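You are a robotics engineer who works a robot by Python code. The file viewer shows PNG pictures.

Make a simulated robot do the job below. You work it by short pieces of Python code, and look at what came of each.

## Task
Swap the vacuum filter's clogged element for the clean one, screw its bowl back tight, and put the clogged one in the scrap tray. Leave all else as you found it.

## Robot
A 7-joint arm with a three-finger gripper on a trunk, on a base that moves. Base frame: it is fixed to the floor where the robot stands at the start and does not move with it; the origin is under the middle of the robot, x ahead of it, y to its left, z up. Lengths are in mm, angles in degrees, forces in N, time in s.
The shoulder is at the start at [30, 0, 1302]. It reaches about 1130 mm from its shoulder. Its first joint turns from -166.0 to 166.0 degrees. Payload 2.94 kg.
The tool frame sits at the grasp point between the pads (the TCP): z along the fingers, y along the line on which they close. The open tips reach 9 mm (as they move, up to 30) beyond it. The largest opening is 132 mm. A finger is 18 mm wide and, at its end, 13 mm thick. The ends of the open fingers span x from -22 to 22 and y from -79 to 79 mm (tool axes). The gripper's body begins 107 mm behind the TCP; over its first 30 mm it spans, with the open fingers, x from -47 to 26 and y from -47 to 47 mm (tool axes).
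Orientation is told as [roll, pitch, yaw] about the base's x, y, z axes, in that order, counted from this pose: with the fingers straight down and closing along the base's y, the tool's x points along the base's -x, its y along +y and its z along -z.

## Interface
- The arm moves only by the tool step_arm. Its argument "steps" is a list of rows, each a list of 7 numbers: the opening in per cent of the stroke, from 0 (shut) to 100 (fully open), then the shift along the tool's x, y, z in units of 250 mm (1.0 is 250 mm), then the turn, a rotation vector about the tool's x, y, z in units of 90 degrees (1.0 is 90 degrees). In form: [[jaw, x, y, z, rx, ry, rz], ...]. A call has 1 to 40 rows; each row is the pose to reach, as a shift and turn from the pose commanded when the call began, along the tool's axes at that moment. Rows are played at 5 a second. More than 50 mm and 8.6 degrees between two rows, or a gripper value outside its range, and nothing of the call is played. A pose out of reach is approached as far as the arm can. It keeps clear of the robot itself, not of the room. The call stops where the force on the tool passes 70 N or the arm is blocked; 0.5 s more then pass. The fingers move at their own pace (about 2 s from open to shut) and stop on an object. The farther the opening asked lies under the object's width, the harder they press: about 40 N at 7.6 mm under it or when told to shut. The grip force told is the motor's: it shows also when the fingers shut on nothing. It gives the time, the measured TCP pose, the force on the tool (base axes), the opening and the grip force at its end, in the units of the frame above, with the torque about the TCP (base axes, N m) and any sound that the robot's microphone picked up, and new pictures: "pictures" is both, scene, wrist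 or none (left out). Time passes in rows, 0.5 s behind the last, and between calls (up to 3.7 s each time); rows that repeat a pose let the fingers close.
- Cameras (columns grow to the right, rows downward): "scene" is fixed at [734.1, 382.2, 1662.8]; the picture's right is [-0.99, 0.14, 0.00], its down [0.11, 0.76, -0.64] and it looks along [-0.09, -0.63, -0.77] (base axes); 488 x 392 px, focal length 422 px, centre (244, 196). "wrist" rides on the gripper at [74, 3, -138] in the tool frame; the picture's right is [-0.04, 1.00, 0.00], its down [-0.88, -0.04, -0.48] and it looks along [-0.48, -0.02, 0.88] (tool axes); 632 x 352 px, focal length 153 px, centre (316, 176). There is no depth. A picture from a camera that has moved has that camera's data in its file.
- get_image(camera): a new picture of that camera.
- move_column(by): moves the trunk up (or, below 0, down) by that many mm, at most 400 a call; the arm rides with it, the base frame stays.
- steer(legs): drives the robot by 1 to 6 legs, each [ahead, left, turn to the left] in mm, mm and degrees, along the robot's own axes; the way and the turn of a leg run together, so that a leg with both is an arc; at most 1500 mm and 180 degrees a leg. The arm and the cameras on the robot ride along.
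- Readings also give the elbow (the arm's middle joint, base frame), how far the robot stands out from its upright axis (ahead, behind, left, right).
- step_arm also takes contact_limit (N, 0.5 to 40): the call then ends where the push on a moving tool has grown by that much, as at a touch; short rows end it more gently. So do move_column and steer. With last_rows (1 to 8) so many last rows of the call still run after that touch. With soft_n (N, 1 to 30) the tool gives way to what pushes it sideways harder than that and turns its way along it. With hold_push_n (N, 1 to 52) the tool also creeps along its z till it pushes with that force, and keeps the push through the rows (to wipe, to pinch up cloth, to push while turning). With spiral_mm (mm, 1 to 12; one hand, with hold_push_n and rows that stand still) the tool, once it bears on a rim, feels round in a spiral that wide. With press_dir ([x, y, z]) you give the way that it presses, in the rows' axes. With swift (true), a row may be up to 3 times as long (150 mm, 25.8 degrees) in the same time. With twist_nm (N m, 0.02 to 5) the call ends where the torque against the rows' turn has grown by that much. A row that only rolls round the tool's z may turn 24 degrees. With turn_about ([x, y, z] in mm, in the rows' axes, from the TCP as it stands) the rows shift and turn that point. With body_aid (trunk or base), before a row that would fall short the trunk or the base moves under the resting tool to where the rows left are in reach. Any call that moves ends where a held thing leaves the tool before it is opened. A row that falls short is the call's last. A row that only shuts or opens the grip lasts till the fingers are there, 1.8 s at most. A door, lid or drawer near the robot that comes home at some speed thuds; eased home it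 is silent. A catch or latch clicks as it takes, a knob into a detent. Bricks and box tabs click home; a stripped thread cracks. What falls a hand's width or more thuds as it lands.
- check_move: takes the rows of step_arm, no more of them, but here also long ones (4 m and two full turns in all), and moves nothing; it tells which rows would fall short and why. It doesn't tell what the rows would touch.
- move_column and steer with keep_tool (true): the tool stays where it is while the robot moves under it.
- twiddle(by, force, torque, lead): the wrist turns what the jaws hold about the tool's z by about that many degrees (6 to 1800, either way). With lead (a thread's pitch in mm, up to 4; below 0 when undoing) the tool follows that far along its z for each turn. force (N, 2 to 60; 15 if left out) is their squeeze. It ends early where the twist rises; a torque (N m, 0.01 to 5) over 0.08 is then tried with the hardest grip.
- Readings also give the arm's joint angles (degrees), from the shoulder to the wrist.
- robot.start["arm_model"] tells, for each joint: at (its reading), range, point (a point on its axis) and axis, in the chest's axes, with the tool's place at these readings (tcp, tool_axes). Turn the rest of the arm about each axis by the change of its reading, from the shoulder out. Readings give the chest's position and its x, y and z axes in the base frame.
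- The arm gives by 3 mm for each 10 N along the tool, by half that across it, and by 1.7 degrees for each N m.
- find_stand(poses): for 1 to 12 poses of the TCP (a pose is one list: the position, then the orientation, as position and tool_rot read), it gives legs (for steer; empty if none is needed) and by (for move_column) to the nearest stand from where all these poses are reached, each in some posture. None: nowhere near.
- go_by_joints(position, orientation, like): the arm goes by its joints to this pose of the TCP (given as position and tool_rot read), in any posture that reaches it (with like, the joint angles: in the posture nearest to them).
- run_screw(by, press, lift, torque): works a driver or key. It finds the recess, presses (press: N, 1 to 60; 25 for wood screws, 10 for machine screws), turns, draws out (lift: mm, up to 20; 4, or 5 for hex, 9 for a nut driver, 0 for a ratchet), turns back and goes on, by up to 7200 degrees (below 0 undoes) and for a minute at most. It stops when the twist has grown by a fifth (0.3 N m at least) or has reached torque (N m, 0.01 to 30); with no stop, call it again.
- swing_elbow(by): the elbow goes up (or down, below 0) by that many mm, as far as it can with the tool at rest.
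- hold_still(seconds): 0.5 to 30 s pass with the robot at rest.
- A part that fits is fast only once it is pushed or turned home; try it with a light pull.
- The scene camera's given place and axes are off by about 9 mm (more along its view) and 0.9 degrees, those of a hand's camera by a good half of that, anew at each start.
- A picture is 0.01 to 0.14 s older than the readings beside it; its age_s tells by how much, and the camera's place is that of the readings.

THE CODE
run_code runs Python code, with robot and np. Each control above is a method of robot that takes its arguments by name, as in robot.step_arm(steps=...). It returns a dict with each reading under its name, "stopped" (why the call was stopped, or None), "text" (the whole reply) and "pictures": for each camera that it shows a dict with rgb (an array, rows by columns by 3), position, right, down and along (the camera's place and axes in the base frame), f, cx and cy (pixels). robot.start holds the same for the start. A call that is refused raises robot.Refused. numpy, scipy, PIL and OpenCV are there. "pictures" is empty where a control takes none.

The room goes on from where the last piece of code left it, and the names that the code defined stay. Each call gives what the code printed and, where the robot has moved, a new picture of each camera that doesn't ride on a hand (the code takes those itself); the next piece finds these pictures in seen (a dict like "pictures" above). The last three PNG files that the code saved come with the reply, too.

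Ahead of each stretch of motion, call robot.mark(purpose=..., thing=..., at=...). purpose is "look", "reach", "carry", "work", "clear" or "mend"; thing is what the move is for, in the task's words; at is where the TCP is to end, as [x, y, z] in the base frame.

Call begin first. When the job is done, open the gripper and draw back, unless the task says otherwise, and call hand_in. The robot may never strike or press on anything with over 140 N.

Request:
begin()

```text
The code runs in /workdir/runs/start0.
time_s: 0.0
position: [354.9, -392.7, 1076.1]
tool_rot: [0.2, 0.1, 0.0]
wrist_force: [-0.2, 0.1, 0.5]
moment: [-0.02, -0.01, 0.0]
grip_width: 132.0
gripper_force: 0.2
joint angles: [50.5, 11.1, 32.5, 100.0, 0.1, 36.2, -50.6]
elbow: [175.0, -171.5, 1650.0]
trunk travel left (down, up): [-366.0, 174.0]
robot x, y, heading: [0.7, 1.6, 0.4]
stands out: [421.0, 270.0, 270.0, 481.0]
chest position: [4.1, -3.3, 1301.2]
chest axes: [[1.0, 0.0, -0.003], [0.0, 1.0, 0.002], [0.003, -0.002, 1.0]]
at 0 s; pictures: scene
```

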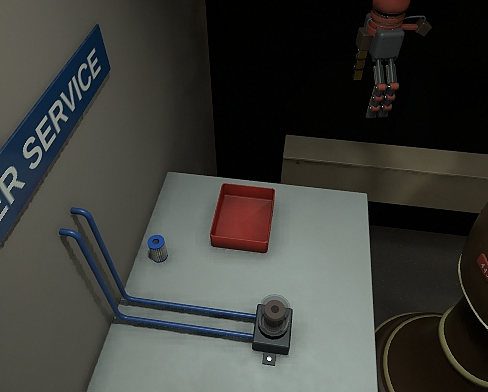

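```python
import numpy as np, cv2
from PIL import Image
print({k:v for k,v in robot.start.items() if k not in('pictures','text')})
r=robot.get_image(camera='scene'); p=r['pictures']['scene']
print({k:v for k,v in p.items() if k!='rgb'})
S=p
im=Image.fromarray(p['rgb']); im.resize((488*3,392*3),Image.LANCZOS).save('s.png')
im.crop((230,275,320,380)).resize((900,1050),Image.BICUBIC).save('s2.png')
r=robot.get_image(camera='wrist'); p=r['pictures']['wrist']
print({k:v for k,v in p.items() if k!='rgb'})
Image.fromarray(p['rgb']).resize((632*2,352*2),Image.LANCZOS).save('w.png')
```

```text
{'stopped': None, 'time_s': 0.0, 'position': [354.9, -392.7, 1076.1], 'tool_rot': [0.2, 0.1, 0.0], 'wrist_force': [-0.2, 0.1, 0.5], 'moment': [-0.02, -0.01, 0.0], 'grip_width': 132.0, 'gripper_force': 0.2, 'joint angles': [50.5, 11.1, 32.5, 100.0, 0.1, 36.2, -50.6], 'elbow': [175.0, -171.5, 1650.0], 'trunk travel left (down, up)': [-366.0, 174.0], 'robot x, y, heading': [0.7, 1.6, 0.4], 'stands out': [421.0, 270.0, 270.0, 481.0], 'chest position': [4.1, -3.3, 1301.2], 'chest axes': [[1.0, 0.0, -0.003], [0.0, 1.0, 0.002], [0.003, -0.002, 1.0]], 'arm_model': {'at': [50.51, 11.13, 32.52, 99.99, 0.07, 36.24, -50.57], 'range': [[-164.0, 164.0], [-84.0, 118.0], [-26.0, 95.0], [2.0, 147.0], [-164.0, 164.0], [-115.0, 115.0], [-172.0, 172.0]], 'point': [[26.7, 2.3, -176.9], [26.1, 2.6, 1.1], [52.9, -30.2, 220.7], [169.8, -172.3, 354.4], [241.1, -258.7, 273.1], [347.6, -387.6, 47.6], [348.0, -387.8, -22.4]], 'axis': [[0.003, -0.002, -1.0], [0.7718, 0.6359, 0.001], [0.7718, 0.6359, 0.001], [0.7718, 0.6359, 0.001], [0.3794, -0.4592, -0.8033], [0.7724, 0.6351, 0.0017], [0.0048, -0.0031, -1.0]], 'slides': [False, False, False, False, False, False, False], 'tcp': [348.9, -388.5, -220.4], 'tool_axes': [[-1.0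, 0.0001, -0.0048], [0.0001, 1.0, -0.0031], [0.0048, -0.0031, -1.0]]}}
{'position': array([ 734.1,  382.2, 1662.8]), 'right': array([-0.9901,  0.1402,  0.    ]), 'down': array([ 0.108 ,  0.7623, -0.6382]), 'along': array([-0.0895, -0.6319, -0.7699]), 'f': 422.4, 'cx': 244.0, 'cy': 196.0, 'age_s': 0.112}
{'position': array([ 280.6, -390.2, 1213.5]), 'right': array([ 4.260e-02,  9.991e-01, -1.000e-04]), 'down': array([ 0.8791, -0.0374,  0.4752]), 'along': array([ 0.4747, -0.0203, -0.8799]), 'f': 153.2, 'cx': 316.0, 'cy': 176.0, 'age_s': 0.049}
at 0 s; pictures: s.png, s2.png, w.png
```

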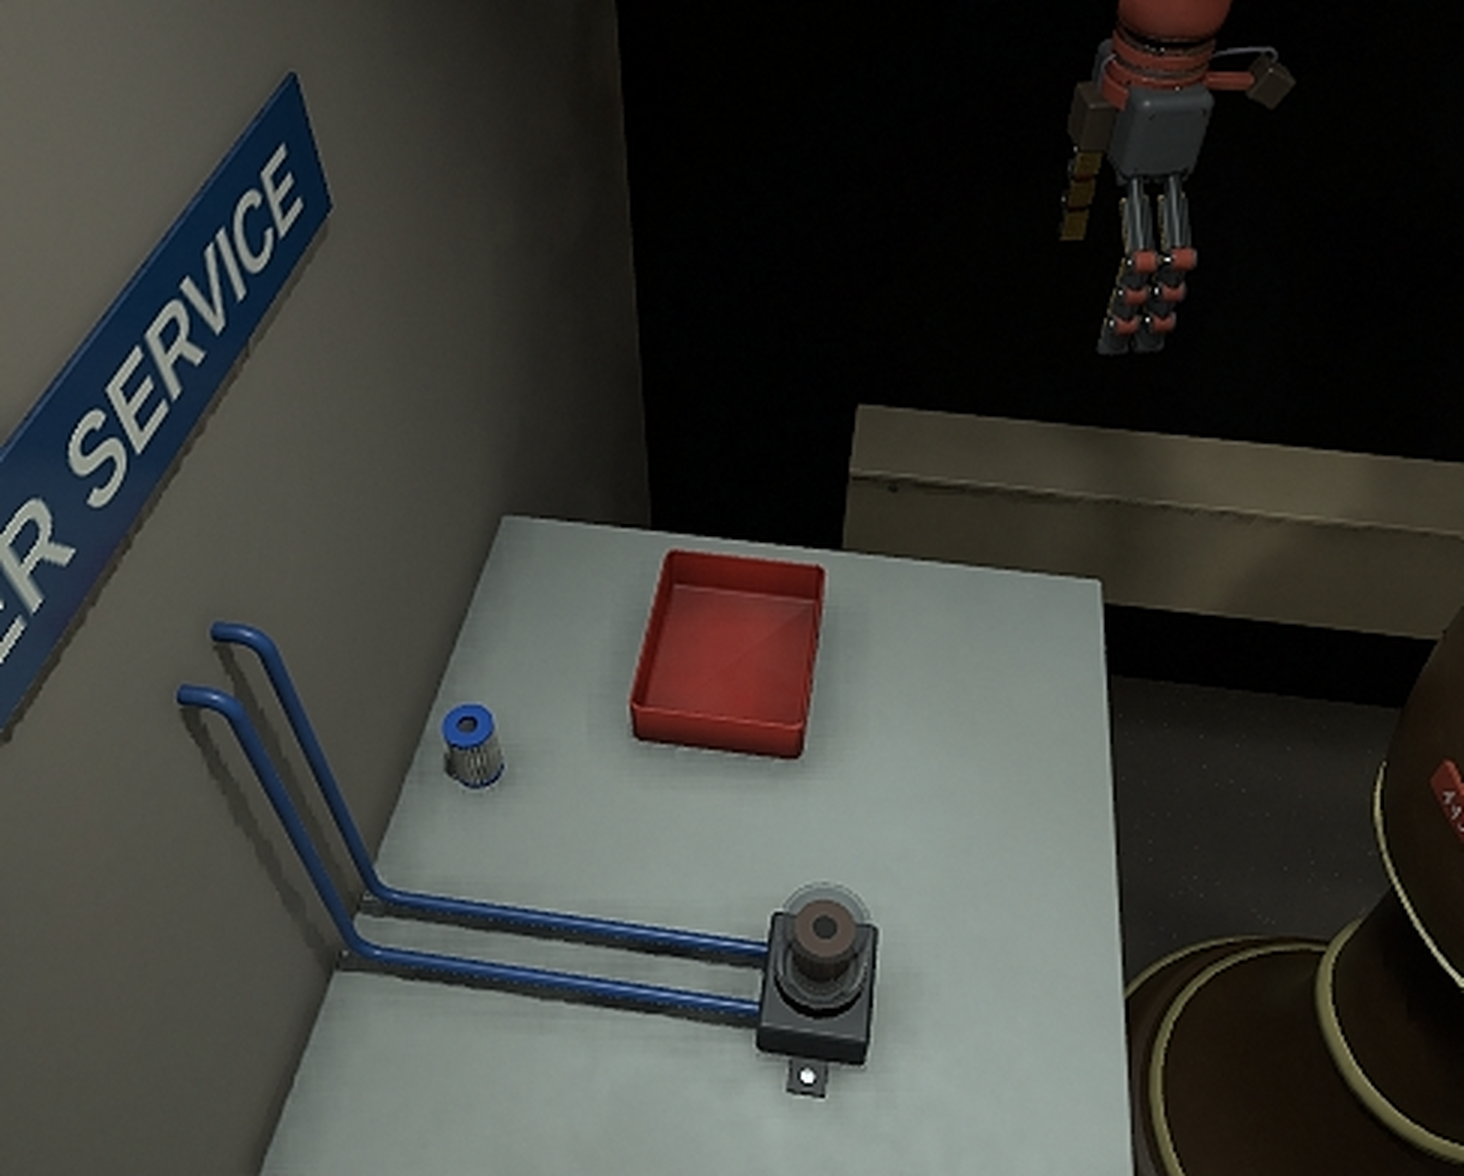

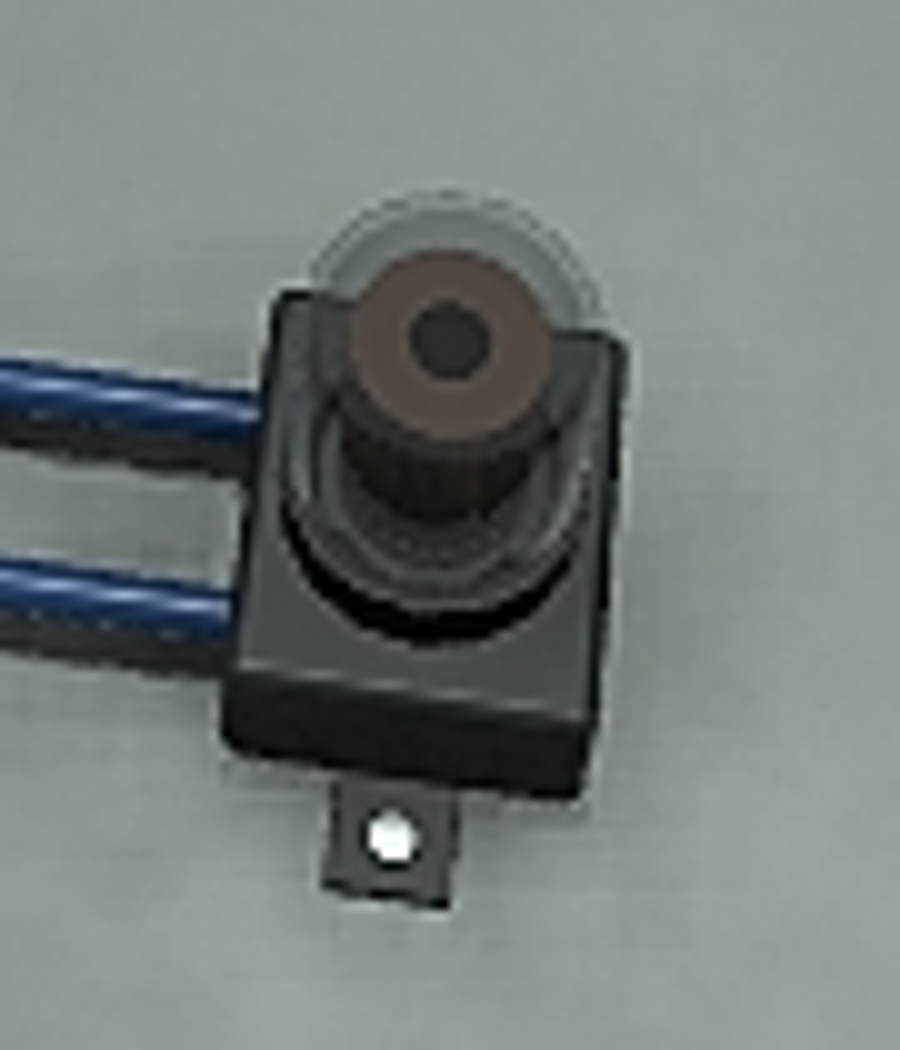

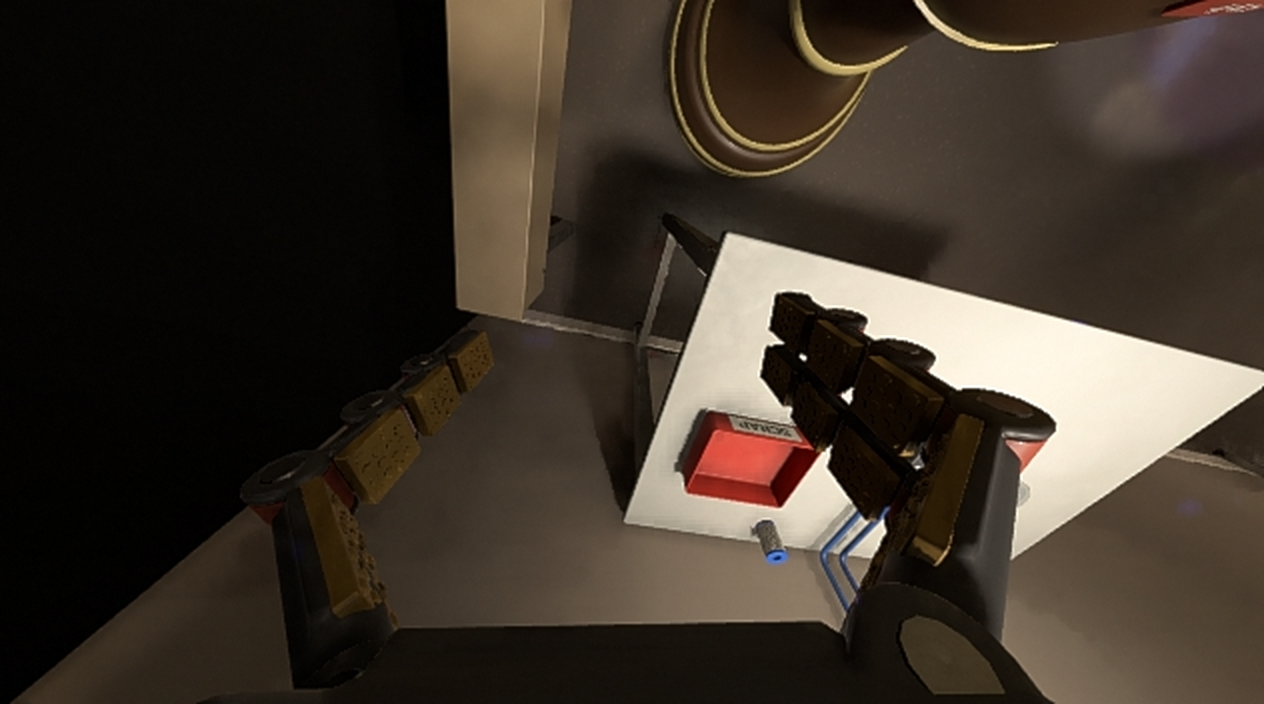

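```python
W0=p
def ray(c,u,v):
    d=np.array(c['along'])+np.array(c['right'])*(u-c['cx'])/c['f']+np.array(c['down'])*(v-c['cy'])/c['f']
    return np.array(c['position'],float),d/np.linalg.norm(d)
def tri(*obs):
    A=np.zeros((3,3));b=np.zeros(3);R=[]
    for c,u,v in obs:
        o,d=ray(c,u,v);M=np.eye(3)-np.outer(d,d);A+=M;b+=M@o;R.append((o,M))
    x=np.linalg.solve(A,b)
    return x.round(1),[round(float(np.linalg.norm(M@(x-o))),1) for o,M in R]
def onz(c,u,v,z):
    o,d=ray(c,u,v);return (o+d*(z-o[2])/d[2]).round(1)
def proj(c,P):
    q=np.array(P,float)-c['position'];z=q@c['along']
    return np.array([c['cx']+c['f']*(q@c['right'])/z,c['cy']+c['f']*(q@c['down'])/z]).T
def crop(c,box,k,name):
    Image.fromarray(c['rgb']).crop(box).resize(((box[2]-box[0])*k,(box[3]-box[1])*k),Image.BICUBIC).save(name)
print(tri((S,503/3,516/3),(W0,312,260.5)))
print(tri((S,1100/3,580/3),(W0,363,116.5)))
print('elem top',tri((S,468/3,723/3),(W0,776/2,557/2)))
print('tray',tri((S,667/3,551/3),(W0,684/2,490/2)),tri((S,826/3,567/3),(W0,707/2,410/2)),tri((S,631/3,706/3),(W0,783/2,507/2)))
crop(W0,(320,180,460,300),8,'w.png')
crop(S,(135,175,295,275),8,'s.png')
```

```text
(array([ 834. , -419.6,  843.2]), [15.0, 15.0])
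(array([ 327.2, -275.5,  822.9]), [8.4, 8.4])
elem top (array([ 857.3, -154.3,  904.8]), [11.6, 11.6])
tray (array([ 697.2, -317.6,  885. ]), [13.3, 13.3]) (array([ 564. , -290.9,  863.2]), [5.6, 5.6]) (array([ 739.9, -159.2,  892.2]), [10.3, 10.3])
at 0 s; pictures: w.png, s.png
```

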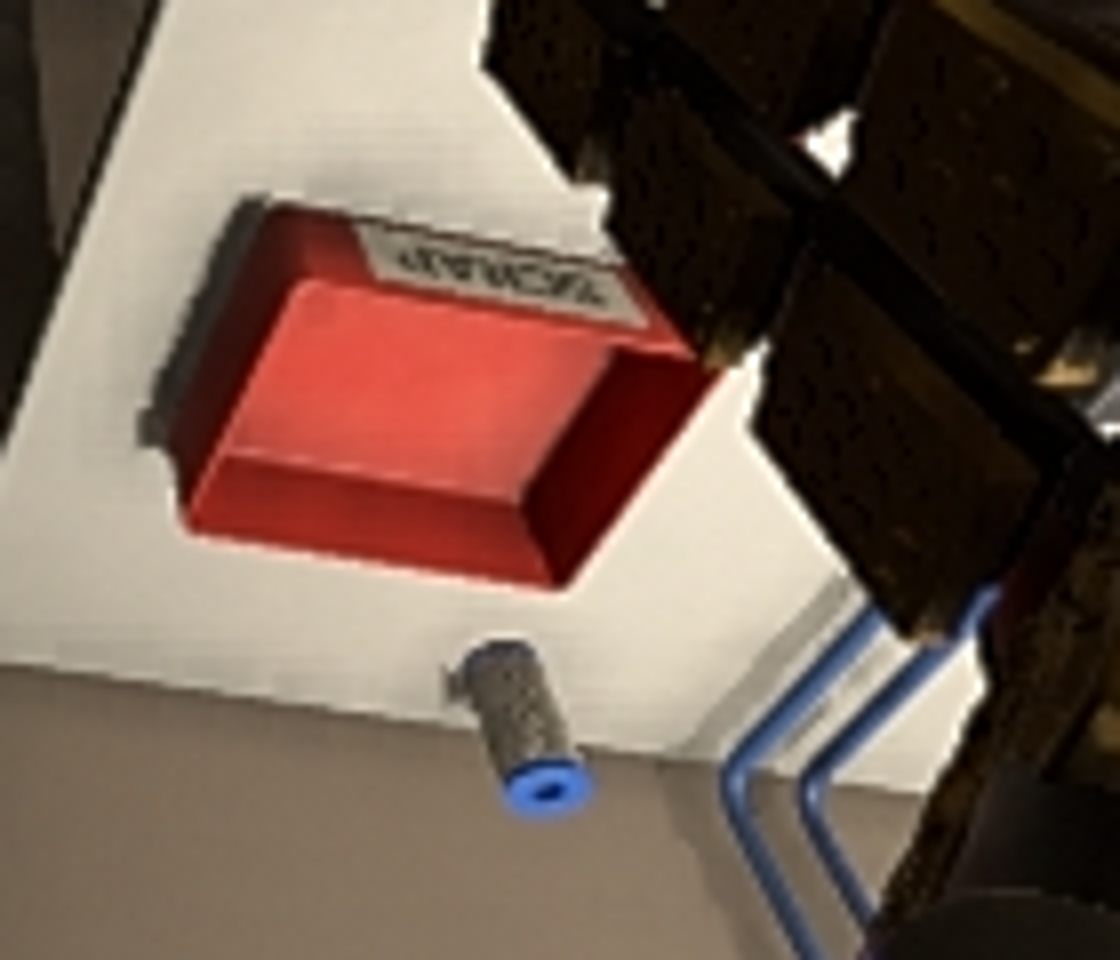

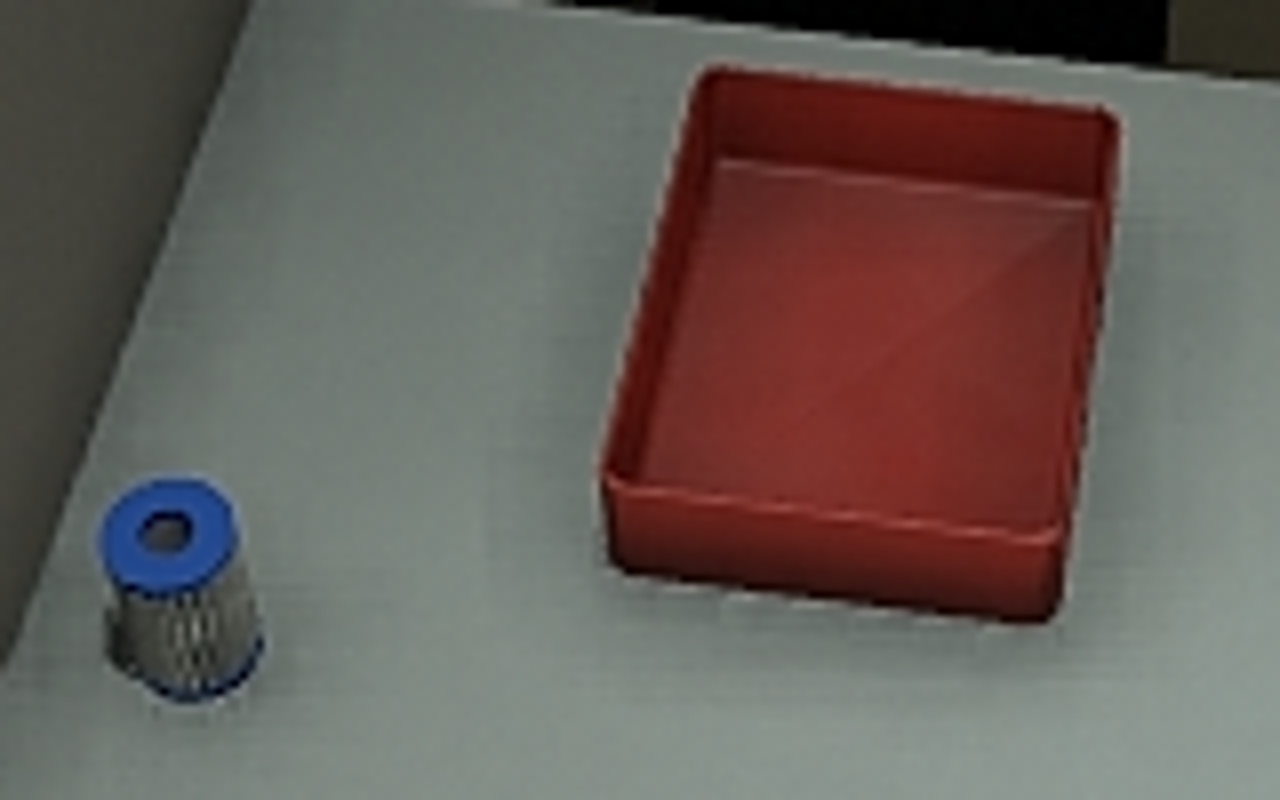

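```python
for z in (820,835):
    print('z',z)
    print(' table',onz(S,503/3,516/3,z),onz(S,1100/3,580/3,z),onz(S,260/3,1175/3,z),onz(S,1131/3,1175/3,z))
    print(' table W',onz(W0,312,260.5,z),onz(W0,363,116.5,z),onz(W0,631,186,z),onz(W0,440,279,z))
    print(' screw',onz(S,230+39.3,275+83.7,z+5))
    print(' block bottom',onz(S,230+22,275+75,z),onz(S,230+58,275+80,z))
    for h in (25,30,35,40): print('  top',h,onz(S,230+22.3,275+66.5,z+h),onz(S,230+59.5,275+71.8,z+h),onz(S,230+27.5,275+28.8,z+h),onz(S,230+63,275+33.7,z+h))
    for h in (90,100,110,120,130): print('  elem top',h,onz(S,230+45,275+34.2,z+h))
    print(' clean bottom',onz(S,135+197/8,175+645/8,z))
    for h in (50,60,70): print('  clean top',onz(S,135+167/8,175+531/8,z+h))
    print(' tray',onz(S,135+610/8,175+570/8,z),onz(S,135+1060/8,175+622/8,z))
print(robot.start['text'])
crop(S,(340,0,440,130),8,'s.png')
```

```text
z 820
 table [ 829.8 -422.6  820. ] [ 318.4 -273.7  820. ] [994.6 120.4 820. ] [456.3 196.6 820. ]
 table W [ 891.1 -432.9  820. ] [ 334.7 -279.   820. ] [567.8 551.3 820. ] [1053.   145.6  820. ]
 screw [645.7 110.1 825. ]
 block bottom [676.2  86.9 820. ] [607.3 106.6 820. ]
  top 25 [674.8  79.3 845. ] [604.9  99.7 845. ] [652.1   2.7 845. ] [581.4  23.6 845. ]
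  top 30 [675.2  81.2 850. ] [605.7 101.4 850. ] [652.6   5.  850. ] [582.3  25.8 850. ]
  top 35 [675.5  83.  855. ] [606.5 103.2 855. ] [653.1   7.3 855. ] [583.3  28.  855. ]
  top 40 [675.9  84.9 860. ] [607.3 104.9 860. ] [653.6   9.6 860. ] [584.2  30.2 860. ]
  elem top 90 [627.5  48.3 910. ]
  elem top 100 [628.9  52.8 920. ]
  elem top 110 [630.3  57.2 930. ]
  elem top 120 [631.8  61.6 940. ]
  elem top 130 [633.2  66.1 950. ]
 clean bottom [ 855.2 -159.1  820. ]
  clean top [ 855.8 -165.5  870. ]
  clean top [ 854.2 -158.6  880. ]
  clean top [ 852.7 -151.7  890. ]
 tray [ 734.2 -167.9  820. ] [ 606.  -131.7  820. ]
z 835
 table [ 828.1 -408.3  835. ] [ 325.8 -262.   835. ] [989.9 125.  835. ] [461.2 199.9 835. ]
 table W [ 867.8 -431.3  835. ] [ 332.6 -283.3  835. ] [556.8 515.4 835. ] [1023.6  125.2  835. ]
 screw [647.3 115.  840. ]
 block bottom [677.2  92.1 835. ] [609.6 111.5 835. ]
  top 25 [675.9  84.9 860. ] [607.3 104.9 860. ] [653.6   9.6 860. ] [584.2  30.2 860. ]
  top 30 [676.3  86.7 865. ] [608.1 106.6 865. ] [654.1  12.  865. ] [585.1  32.4 865. ]
  top 35 [676.6  88.6 870. ] [608.9 108.3 870. ] [654.6  14.3 870. ] [586.1  34.6 870. ]
  top 40 [677.   90.4 875. ] [609.7 110.1 875. ] [655.1  16.6 875. ] [587.   36.8 875. ]
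  elem top 90 [629.6  55.  925. ]
  elem top 100 [631.1  59.4 935. ]
  elem top 110 [632.5  63.8 945. ]
  elem top 120 [633.9  68.3 955. ]
  elem top 130 [635.3  72.7 965. ]
 clean bottom [ 853.  -149.4  835. ]
  clean top [ 853.5 -155.2  885. ]
  clean top [ 851.9 -148.2  895. ]
  clean top [ 850.4 -141.3  905. ]
 tray [ 734.2 -158.1  835. ] [ 608.3 -122.5  835. ]
time_s: 0.0
position: [354.9, -392.7, 1076.1]
tool_rot: [0.2, 0.1, 0.0]
wrist_force: [-0.2, 0.1, 0.5]
moment: [-0.02, -0.01, 0.0]
grip_width: 132.0
gripper_force: 0.2
joint angles: [50.5, 11.1, 32.5, 100.0, 0.1, 36.2, -50.6]
elbow: [175.0, -171.5, 1650.0]
trunk travel left (down, up): [-366.0, 174.0]
robot x, y, heading: [0.7, 1.6, 0.4]
stands out: [421.0, 270.0, 270.0, 481.0]
chest position: [4.1, -3.3, 1301.2]
chest axes: [[1.0, 0.0, -0.003], [0.0, 1.0, 0.002], [0.003, -0.002, 1.0]]
at 0 s; pictures: s.png
```

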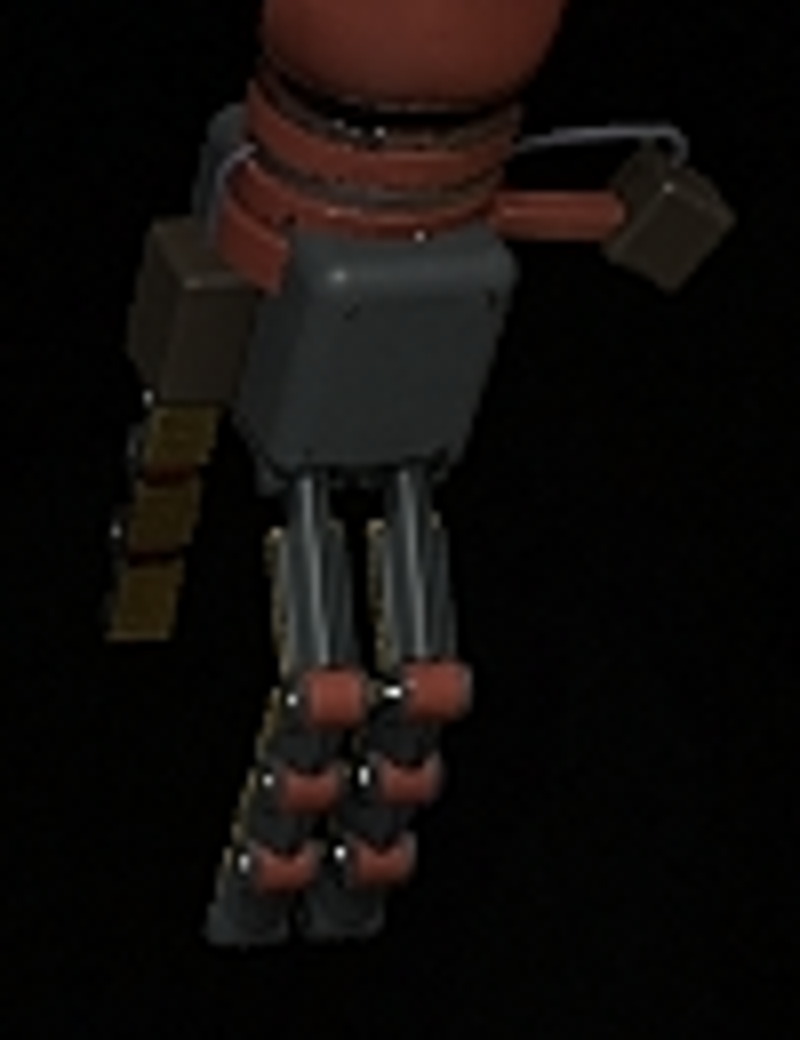

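```python
from scipy.spatial.transform import Rotation as Rot, Slerp
R0=np.diag([-1.,1,-1])
def Rof(rpy): return Rot.from_euler('xyz',rpy,degrees=True).as_matrix()@R0
last=robot.start
LOG=[]
def show(r):
    global last
    if 'position' in r: last=r
    print({k:r.get(k) for k in ('stopped','time_s','position','tool_rot','wrist_force','moment','grip_width','gripper_force','joint angles')})
    ex=[l for l in r['text'].split('\n') if not any(l.startswith(k) for k in ('time_s','position','tool_rot','wrist_force','moment','grip_width','gripper_force','joint angles','elbow','stands out','chest','robot x','trunk travel'))]
    print(ex)
    LOG.append(r)
    return r
def mkrows(poses,frm=None):
    p0,Rr=frm if frm is not None else (np.array(last['position']),Rof(last['tool_rot']))
    rows=[]
    for p,R,w in poses:
        rows.append([float(np.clip(w/132*100,0,100))]+list(Rr.T@(np.array(p)-p0)/250)+list(Rot.from_matrix(Rr.T@R).as_rotvec(degrees=True)/90))
    return [[float(x) for x in r] for r in rows]
def path(wps,w0,step=40,ang=7.5,blend=0,frm=None):
    # wps: list of (pos, rpy, width); eased path through them with rounded corners
    p0,Rr=frm if frm is not None else (np.array(last['position']),Rof(last['tool_rot']))
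    P=[p0]+[np.array(w[0],float) for w in wps];Rs=[Rr]+[Rof(w[1]) for w in wps];Ws=[w0]+[w[2] for w in wps]
    L=[0]
    for i in range(1,len(P)):
        a=np.degrees(Rot.from_matrix(Rs[i-1].T@Rs[i]).magnitude())
        L.append(L[-1]+max(np.linalg.norm(P[i]-P[i-1])/step,a/ang,1e-3))
    L=np.array(L);T=L[-1];P=np.array(P)
    n=int(np.ceil(T+2));v=np.ones(n);
    for i,f in enumerate((0.33,0.67)):
        if i<n: v[i]=min(v[i],f);v[-1-i]=min(v[-1-i],f)
    s=np.cumsum(v)/v.sum()*T;s[-1]=T
    sl=Slerp(L,Rot.from_matrix(Rs));out=[]
    for x in s:
        h=min(blend,x,T-x);xs=np.linspace(x-h,x+h,11)
        p=np.array([np.interp(xs,L,P[:,k]).mean() for k in range(3)])
        out.append((p,sl(min(x,T)).as_matrix(),np.interp(x,L,Ws)))
    return mkrows(out,frm)
VIEWS=[(robot.start,W0)]
def wv(r,name='w.png',k=2):
    c=r['pictures']['wrist'] if 'wrist' in r.get('pictures',{}) else robot.get_image(camera='wrist')['pictures']['wrist']
    VIEWS.append((r,c));Image.fromarray(c['rgb']).resize((632*k,352*k),Image.LANCZOS).save(name);return c
rows=path([([622,45,1015],[0,0,0],132)],132)
print(len(rows),robot.check_move(steps=rows)['text'])
robot.mark(purpose='reach',thing="vacuum filter's bowl",at=[631,58,930])
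r=show(robot.step_arm(steps=rows,pictures='both'))
W1=wv(r);S1=r['pictures']['scene']
crop(W1,(256,90,376,210),8,'w2.png')
```

```text
15 every row is in reach
{'stopped': None, 'time_s': 4.4, 'position': [620.5, 45.0, 1014.1], 'tool_rot': [-0.3, -0.1, -0.1], 'wrist_force': [-0.2, 0.3, -1.2], 'moment': [-0.01, -0.03, -0.03], 'grip_width': 132.0, 'gripper_force': 0.1, 'joint angles': [-4.5, 25.1, 31.7, 86.3, -0.6, 36.4, 5.0]}
["joints allow a turn about the tool's z of: [160.0, -170.0]"]
at 4 s; pictures: scene, w.png, w2.png
```

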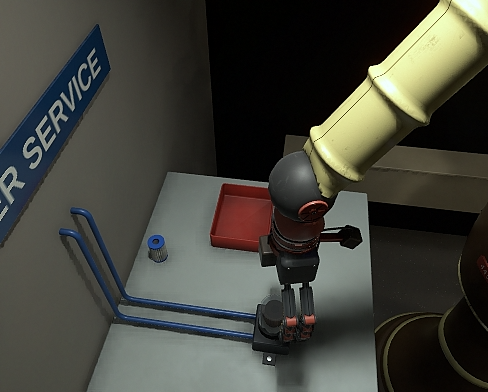

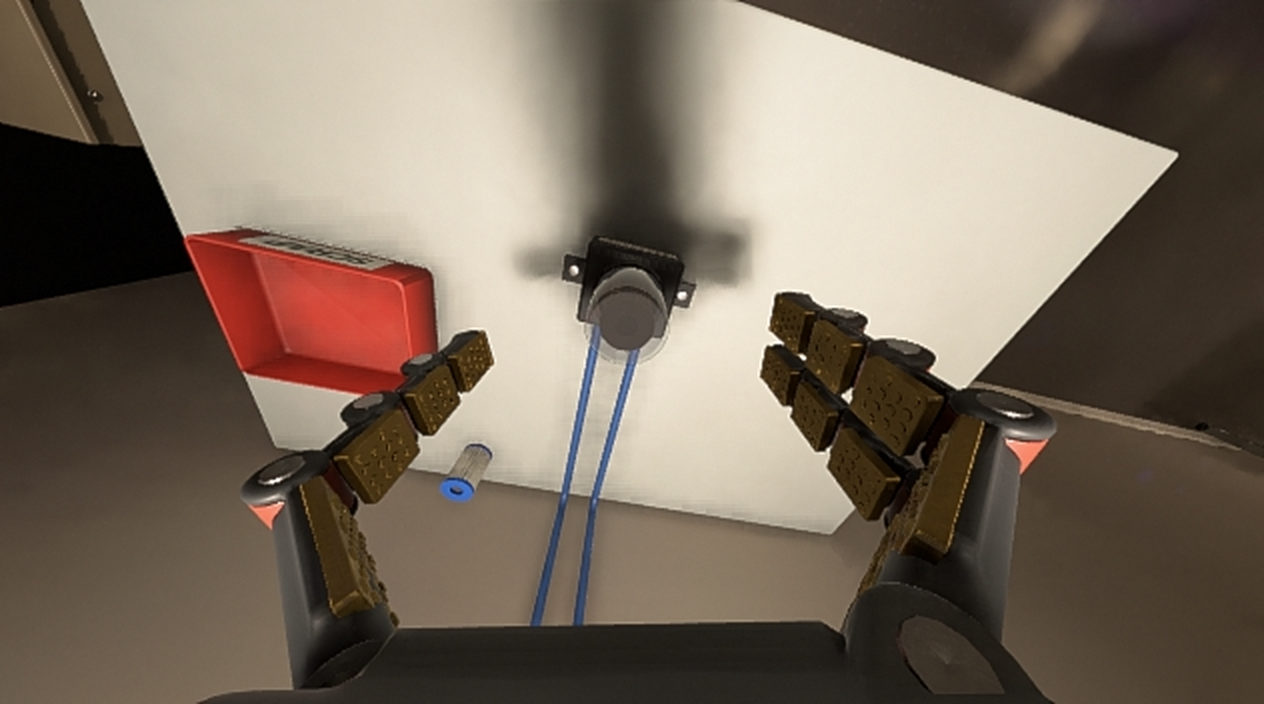

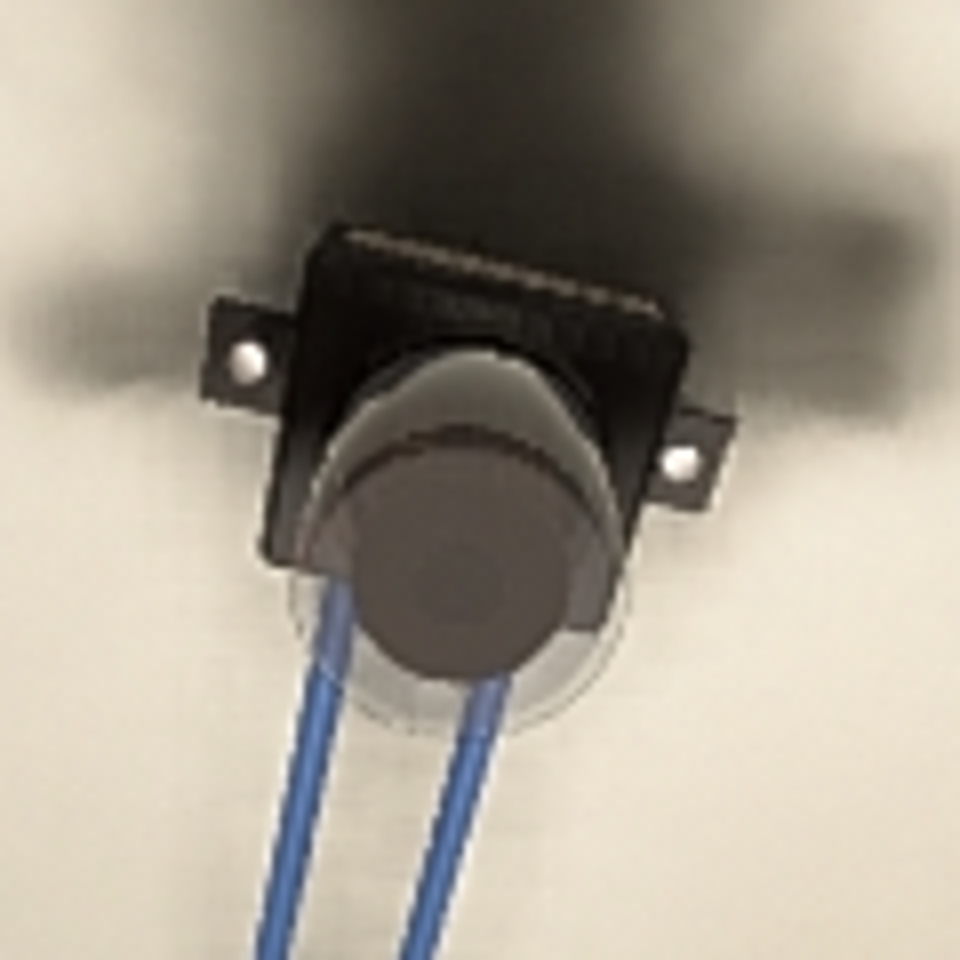

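```python
def gcrop(c,box,k,g=1.0):
    a=(255*(c['rgb']/255.)**g).astype(np.uint8)
    im=np.array(Image.fromarray(a).crop(box).resize(((box[2]-box[0])*k,(box[3]-box[1])*k),Image.BICUBIC))
    return im
def save(ims,name):
    h=max(i.shape[0] for i in ims)
    Image.fromarray(np.hstack([np.pad(i,((0,h-i.shape[0]),(0,0),(0,0))) for i in ims])).save(name)
save([gcrop(W1,(80,100,260,260),7,0.8)],'a.png')
save([gcrop(W1,(205,140,265,220),10,0.5),gcrop(W1,(370,135,440,215),10,0.5)],'b.png')
save([gcrop(S1,(245,220,335,375),7,0.55)],'c.png')
print(tri((S,269.3,358.7),(W1,341.2,147.9)),tri((S,275,309.2),(W1,313.6,162.3)),tri((S,155.9,241.4),(W1,228,245)),tri((W0,388.4,279),(W1,228,245)))
print(tri((W0,312,260.5),(W1,137,222.5)),tri((S,167.7,172),(W1,137,222.5)))
Rr=Rof(last['tool_rot']);p0=np.array(last['position'])
for q in ([9,-66,9],[-9,-66,9],[22,66,9],[4,66,9],[-4,66,9],[-22,66,9],[0,0,0]): print(q,proj(W1,p0+Rr@q).round(1),proj(S1,p0+Rr@q).round(1),proj(S,np.array(robot.start['position'])+Rof(robot.start['tool_rot'])@q).round(1))
```

```text
(array([651. , 104. , 823.3]), [7.7, 7.7]) (array([635.7,  48.8, 931.6]), [10.0, 10.0]) (array([ 847.9, -154.8,  911.4]), [15.0, 15.0]) (array([ 846. , -167.5,  920.3]), [1.2, 1.2])
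(array([ 821.3, -427.9,  864.5]), [0.4, 0.4]) (array([ 816.4, -394.2,  869.3]), [16.1, 16.1])
[9, -66, 9] [251.9 165.4] [279.5 250.1] [353.8  71.3]
[-9, -66, 9] [255.8 180.2] [269.8 251.3] [346.6  71.9]
[22, 66, 9] [380.4 148.3] [302.8 317.6] [377.5 104.7]
[4, 66, 9] [377.7 164.8] [292. 319.] [369.7 105.4]
[-4, 66, 9] [376.6 171.7] [287.2 319.7] [366.3 105.7]
[-22, 66, 9] [374.3 185.9] [276.3 321.1] [358.5 106.5]
[0, 0, 0] [314.9 174.6] [282.1 280.6] [359.6  84.6]
at 4 s; pictures: a.png, b.png, c.png
```

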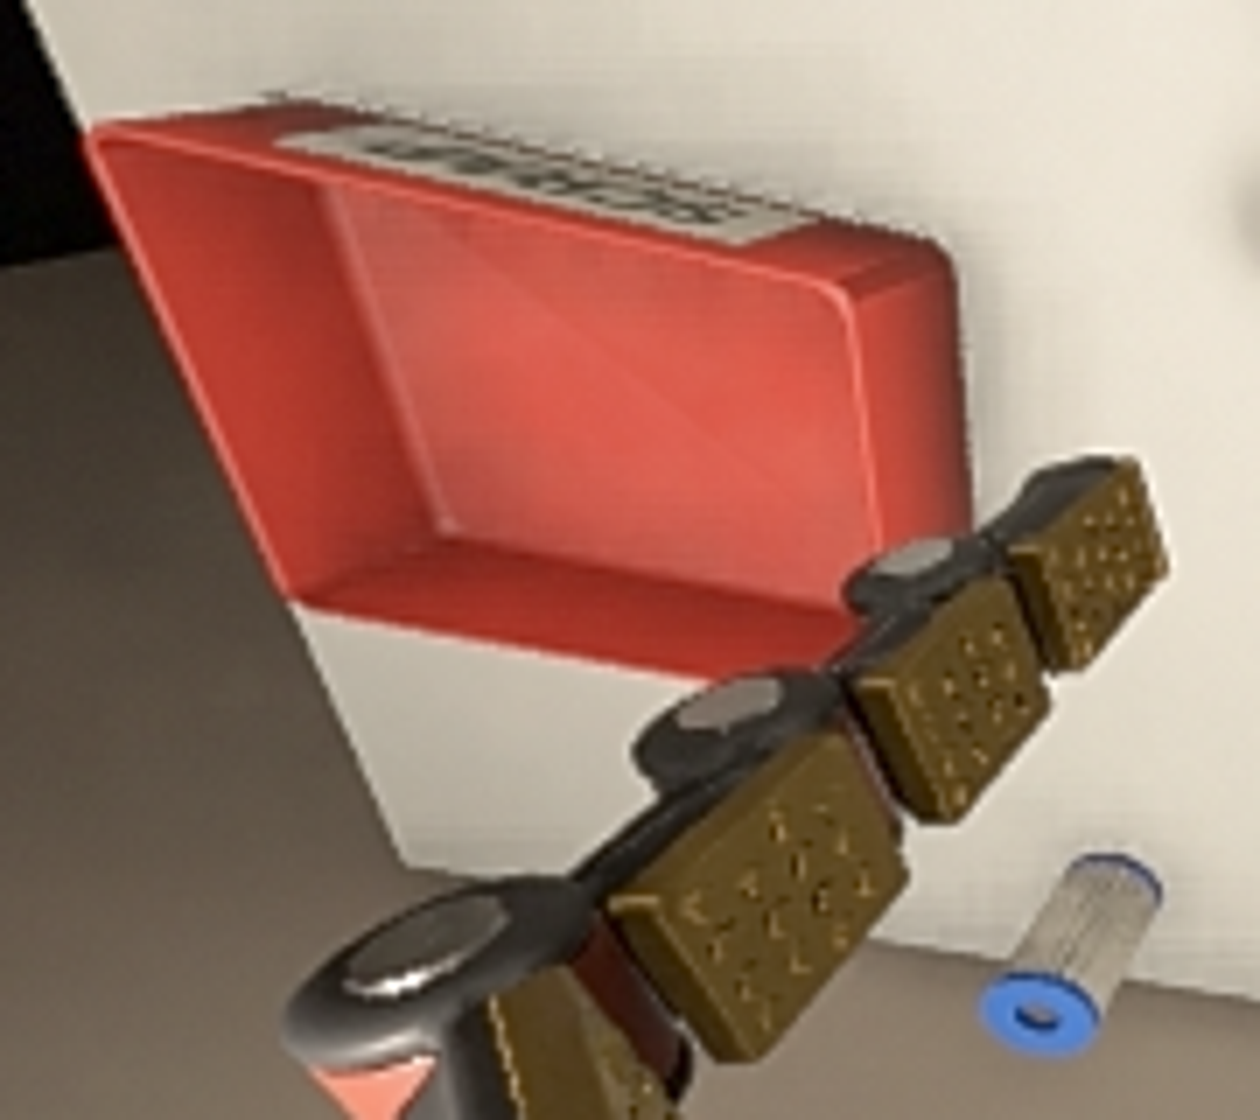

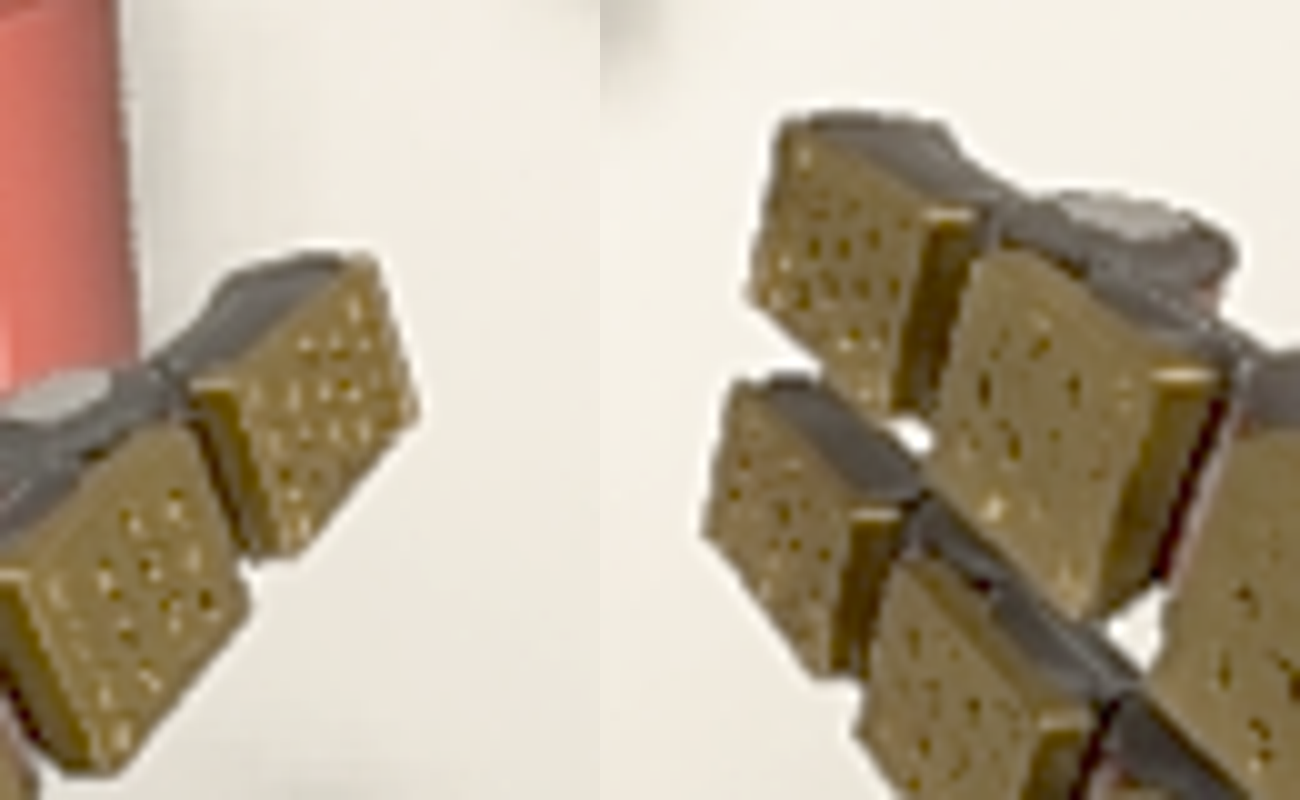

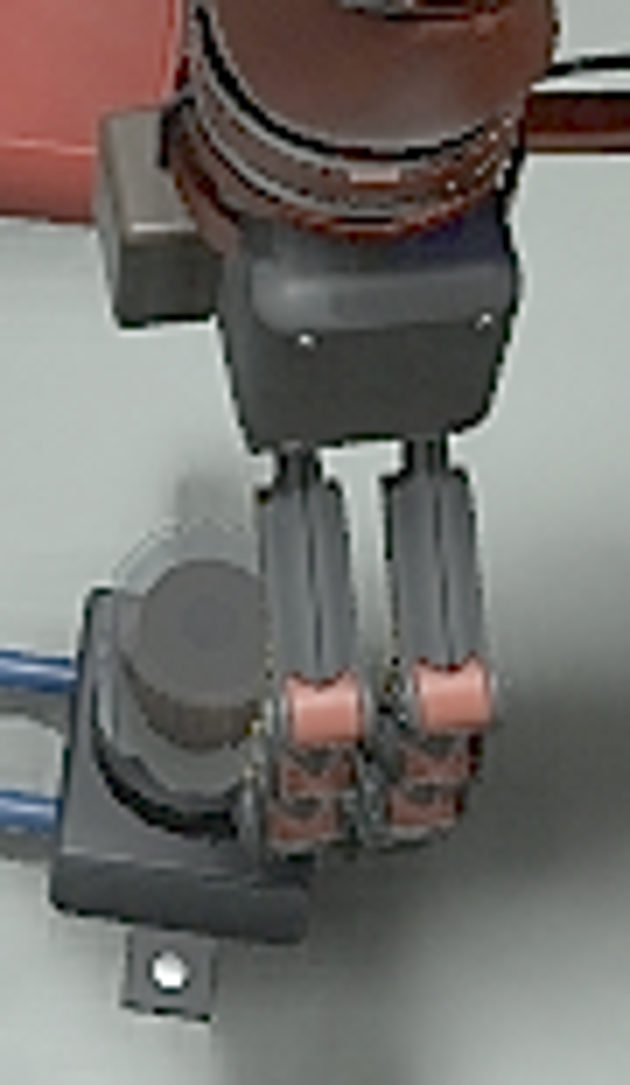

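```python
from scipy.ndimage import map_coordinates, gaussian_filter
from scipy.optimize import least_squares
def edgepts(c,a,b,n=30,w=4):
    g=gaussian_filter(c['rgb'].astype(float).mean(2),0.7);a=np.array(a,float);b=np.array(b,float)
    t=(b-a)/np.linalg.norm(b-a);nn=np.array([-t[1],t[0]]);out=[]
    s=np.arange(-w,w+.01,.1)
    for f in np.linspace(0,1,n):
        q=a+(b-a)*f
        v=np.mean([map_coordinates(g,[(q[1]+t[1]*k+s*nn[1])-.5,(q[0]+t[0]*k+s*nn[0])-.5],order=3,mode='nearest') for k in(-1,0,1)],0)
        i=np.argmax(abs(np.gradient(v)));out.append(q+s[i]*nn)
    return np.array(out)
def bend(P):
    m=P.mean(0);u,s,vt=np.linalg.svd(P-m);x=(P-m)@vt[0];y=(P-m)@vt[1];c=np.polyfit(x,y,2);return round(c[0]*x.max()**2,2),round(np.std(y-np.polyval(c,x)),2),vt[1].round(2)
E={}
E['W1front']=edgepts(W1,(378,3),(585,75),20);E['W1pos']=edgepts(W1,(586,81),(488,190),20)
E['W0front']=edgepts(W0,(368,117.5),(625,184),20);E['W0neg']=edgepts(W0,(361.5,121),(313.5,256),20)
E['W1neg']=edgepts(W1,(43,4),(90,113),15);E['W1back']=edgepts(W1,(305,251),(410,266),15)
E['Sfront']=edgepts(S,(366.8,198),(376.8,388),20);E['Sneg']=edgepts(S,(172,172.5),(362,193),20);E['Sback']=edgepts(S,(166,177),(128,281),15)
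E['W0pos']=edgepts(W0,(625,192),(512,276),15)
for k,v in E.items(): print(k,bend(v))
```

```text
W1front (np.float64(0.03), np.float64(0.05), array([-0.33,  0.95]))
W1pos (np.float64(-0.05), np.float64(0.03), array([0.74, 0.68]))
W0front (np.float64(-0.1), np.float64(0.06), array([ 0.25, -0.97]))
W0neg (np.float64(0.02), np.float64(0.06), array([-0.94, -0.34]))
W1neg (np.float64(0.08), np.float64(0.05), array([-0.92,  0.4 ]))
W1back (np.float64(-0.06), np.float64(0.08), array([-0.15,  0.99]))
Sfront (np.float64(0.02), np.float64(0.13), array([-1.  ,  0.05]))
Sneg (np.float64(-0.1), np.float64(0.1), array([ 0.11, -0.99]))
Sback (np.float64(0.02), np.float64(0.09), array([-0.94, -0.35]))
W0pos (np.float64(-0.54), np.float64(0.17), array([0.57, 0.82]))
at 4 s; pictures: none, as the robot has not moved
```

```python
def toolpose(r): return np.array(r['position'],float),Rof(r['tool_rot'])
def corr(c,x):
    # x: shift along (right,down,along), small turn in camera axes (deg), focal scale %
    M=np.array([c['right'],c['down'],c['along']]).T
    M2=M@Rot.from_rotvec(x[3:6],degrees=True).as_matrix()
    d=dict(c);d.update(position=np.array(c['position'])+M@x[:3],right=M2[:,0],down=M2[:,1],along=M2[:,2],f=c['f']*(1+x[6]/100));return d
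def solve(P0,fun,verbose=True):
    keys=list(P0);sz=[np.size(P0[k]) for k in keys];ix=np.r_[0,np.cumsum(sz)]
    un=lambda x:{k:x[ix[i]:ix[i+1]] for i,k in enumerate(keys)}
    s=least_squares(lambda x:np.concatenate([np.ravel(a) for a in fun(un(x))]),np.concatenate([np.ravel(P0[k]) for k in keys]).astype(float),loss='soft_l1',f_scale=2)
    sd=np.sqrt(np.diag(np.linalg.pinv(s.jac.T@s.jac)));X=un(s.x);SD=un(sd)
    if verbose:
        print('cost',s.cost,len(s.fun))
        for k in keys: print(k,X[k].round(2),'+-',SD[k].round(1))
    return X
def linres(c,A,B,P):
    n=np.cross(A-c['position'],B-c['position']);l=np.array([n@c['right'],n@c['down'],n@c['along']*c['f']]);l/=np.hypot(l[0],l[1])
    return (P[:,0]-c['cx'])*l[0]+(P[:,1]-c['cy'])*l[1]+l[2]
r1=VIEWS[1][0]
def base_res(X):
    s=corr(S,X['s']);w0=corr(W0,X['w']);w1=corr(W1,X['w']);R=[X['s']/[7,7,12,.7,.7,.7,1.5],X['w']/[4,4,7,.5,.5,.5,1.5]]
    w0=corr(w0,np.r_[X['e0'],0]);R.append(X['e0']/[1.5,1.5,1.5,.25,.25,.25])
    bx,by,z,a,D,Wd=X['tab'];a=np.radians(a);ex=np.array([np.cos(a),np.sin(a),0]);ey=np.array([-ex[1],ex[0],0]);ez=np.array([0,0,1.]);B=np.array([bx,by,z]);A=B+ex*D;C=B+ey*Wd;Dd=A+ey*Wd
    ed=dict(front=(B,C),neg=(A,B),back=(A,Dd),pos=(C,Dd))
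    for k,P in E.items():
        if k=='W0pos': continue
        c,nm=(s,k[1:]) if k[0]=='S' else ((w0 if k[1]=='0' else w1),k[2:])
        R.append(linres(c,*ed[nm],P[[0,1,-2,-1]])/.5)
    def ob(c,P,uv,sg=.5): R.append((proj(c,P)-uv)/sg)
    ct=X['clean'];ob(s,ct,(155.9,241.4));ob(w0,ct,(388.4,279));ob(w1,ct,(228.4,245.1))
    ob(s,[ct[0],ct[1],z],(159.7,255.5),1)
    fx,fy,zt,hs,zs=X['filt'];F=np.array([fx,fy,z])
    ob(s,[fx,fy,zt],(275,309.2));ob(w1,[fx,fy,zt],(313.7,162.3))
    ob(s,F+ey*hs+ez*zs,(269.3,358.7));ob(w1,F+ey*hs+ez*zs,(341.3,147.9));ob(w1,F-ey*hs+ez*zs,(287.1,135));R.append([(zs-6)/2])
    ob(s,X['t1'],(135+703/8,175+65/8),1);ob(w0,X['t1'],(320+183/8,180+530/8),1);ob(w1,X['t1'],(80+288/7,100+602/7),1)
    ob(s,X['t2'],(135+1122/8,175+110/8),1);ob(w0,X['t2'],(320+297/8,180+280/8),1);ob(w1,X['t2'],(80+84/7,100+130/7),1)
    R.append([(X['t1'][2]-X['t2'][2])/.5])
    ty,tz,hw=X['tip'];R.append([(ty-66)/2,(tz-8)/2,(hw-9)/.5]);p,Rr=toolpose(r1)
    for q,uv in (([hw,-ty,tz],(242.4,165.7)),([-hw,-ty,tz],(247,181.3)),([13+hw,ty,tz],(388.2,147.3)),([13-hw,ty,tz],(385,164.8)),([-13+hw,ty,tz],(383.2,173.3)),([-13-hw,ty,tz],(380.2,188.3))): ob(w1,p+Rr@q,uv,.7)
    p,Rr=toolpose(robot.start)
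    ob(s,p+Rr@[hw,-ty,tz],(340+172/8,640/8),.7);ob(s,p+Rr@[-hw,-ty,tz],(340+106/8,640/8),.7)
    return R
P0=dict(s=np.zeros(7),w=np.zeros(7),e0=np.zeros(6),tab=[325,-275,840,-16,520,800],clean=[846,-167,915],filt=[635,48,940,55,6],t1=[697,-317,885],t2=[564,-290,885],tip=[66,8,9])
X=solve(P0,base_res)
```

```text
cost 7.736731660556987 107
s [-0.63 -0.82  6.7   1.19 -0.54 -0.79  0.7 ] +- [3.5 3.9 8.  0.2 0.2 0.1 0.9]
w [ 0.54 -0.73 13.61 -0.08  0.2  -0.19  1.04] +- [0.5 1.1 3.2 0.2 0.1 0.1 0.9]
e0 [ 0.19 -0.01  0.03  0.08 -0.05  0.12] +- [1.4 1.3 1.3 0.2 0.2 0.1]
tab [ 335.14 -288.67  847.49  -15.57  519.23  800.73] +- [1.2 1.4 2.9 0.1 2.5 3.7]
clean [ 855.56 -165.18  903.7 ] +- [2.1 1.6 3.2]
filt [635.27  43.13 951.21  52.41   5.73] +- [1.3 0.6 3.4 0.7 1.6]
t1 [ 695.72 -326.33  892.97] +- [2.  2.5 3.1]
t2 [ 574.7  -292.51  892.95] +- [1.5 2.2 3.1]
tip [66.89  7.09  8.71] +- [0.9 2.  0.3]
at 4 s; pictures: none, as the robot has not moved
```

```python
s=corr(S,X['s']);w1=corr(W1,X['w']);w0=corr(W0,X['w'])
F=X['filt'][:2]
for z in (951,955,958,962,966):
    print(z,[round(float(np.linalg.norm(onz(c,u,v,z)[:2]-F)),1) for c,u,v in ((w1,292.2,165),(w1,334.7,165),(w1,313.5,182.1),(s,274.7,294),(s,290,307),(s,260.7,304))])
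print('elem r',[round(float(np.linalg.norm(onz(c,u,v,951)[:2]-F)),1) for c,u,v in ((w1,256+352/8,162),(w1,256+571/8,162),(w1,313.5,90+682/8),(s,265,309.2),(s,285.3,309.5))])
def overlay(c,circs,box,k,g=.7):
    im=gcrop(c,box,k,g).copy();t=np.linspace(0,2*np.pi,48)
    for x,y,z,rr in circs:
        uv=(proj(c,np.c_[x+rr*np.cos(t),y+rr*np.sin(t),z+0*t])-box[:2])*k
        for q in uv: cv2.circle(im,(int(q[0]),int(q[1])),1,(0,255,0),-1)
    return im
cs=[(*F,958,27),(*F,951,18),(*F,890,27)]
save([overlay(s,cs,(245,285,305,370),10),overlay(w1,cs,(275,110,355,195),10)],'a.png')
ct=X['clean'];cs=[(*ct,18),(ct[0],ct[1],847.5,18)]
save([overlay(s,cs,(140,225,180,275),12),overlay(w1,cs,(213,210,253,260),12),overlay(w0,cs,(365,245,405,295),12)],'b.png')
a=np.radians(X['tab'][3]);ex=np.array([np.cos(a),np.sin(a),0]);ey=np.array([-ex[1],ex[0],0]);B=X['tab'][:3]
print('clean in table frame',(ct-B)@ex,(ct-B)@ey,'filter',(np.r_[F,0]-B)@ex,(np.r_[F,0]-B)@ey)
# pipe ends at wall: on planes +-dy of filter
for uv,uvb,sg in (((213/3,632/3),(600/3,922/3),-1),((179/3,696/3),(600/3,988/3),1)):
    yb=(onz(s,*uvb,862)-B)@ey;o,d=ray(s,*uv);t=(yb-(o-B)@ey)/(d@ey);q=o+t*d;print(yb,(q-B)@ex,q[2])
for uv in ((293/3,72/3),(331/3,208/3),(0,737/3)):
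    o,d=ray(s,*uv);t=(522-(o-B)@ex)/(d@ex);q=o+t*d;print('sign',(q-B)@ey,q[2])
print('block',tri((s,230+59.5,275+71.8),(w1,256+688/8,90+345/8)),tri((s,230+22.3,275+66.5),(w1,256+606/8,90+635/8)))
```

```text
951 [29.1, 28.3, 30.4, 30.4, 27.5, 27.4]
955 [28.1, 27.5, 28.0, 28.2, 26.8, 26.8]
958 [27.5, 27.1, 26.3, 26.7, 26.2, 26.6]
962 [26.8, 26.7, 23.9, 24.5, 25.8, 26.3]
966 [26.3, 26.2, 21.5, 22.4, 25.5, 26.2]
elem r [18.2, 18.1, 19.4, 17.9, 18.3]
clean in table frame 468.1647592840671 258.6651531623189 filter 200.0386387424104 400.19089854443126
374.33398672307646 534.2952222516366 1138.4966566726412
419.5360778434029 530.7187394797556 1144.075074384696
sign 156.6165541393956 1333.8319267569445
sign 155.06139845638583 1253.043983135657
sign 516.7923084145147 1251.624487359022
block (array([613.1,  88.8, 887.7]), [0.5, 0.5]) (array([678.4,  71.9, 887.9]), [1.0, 1.0])
at 4 s; pictures: a.png, b.png
```

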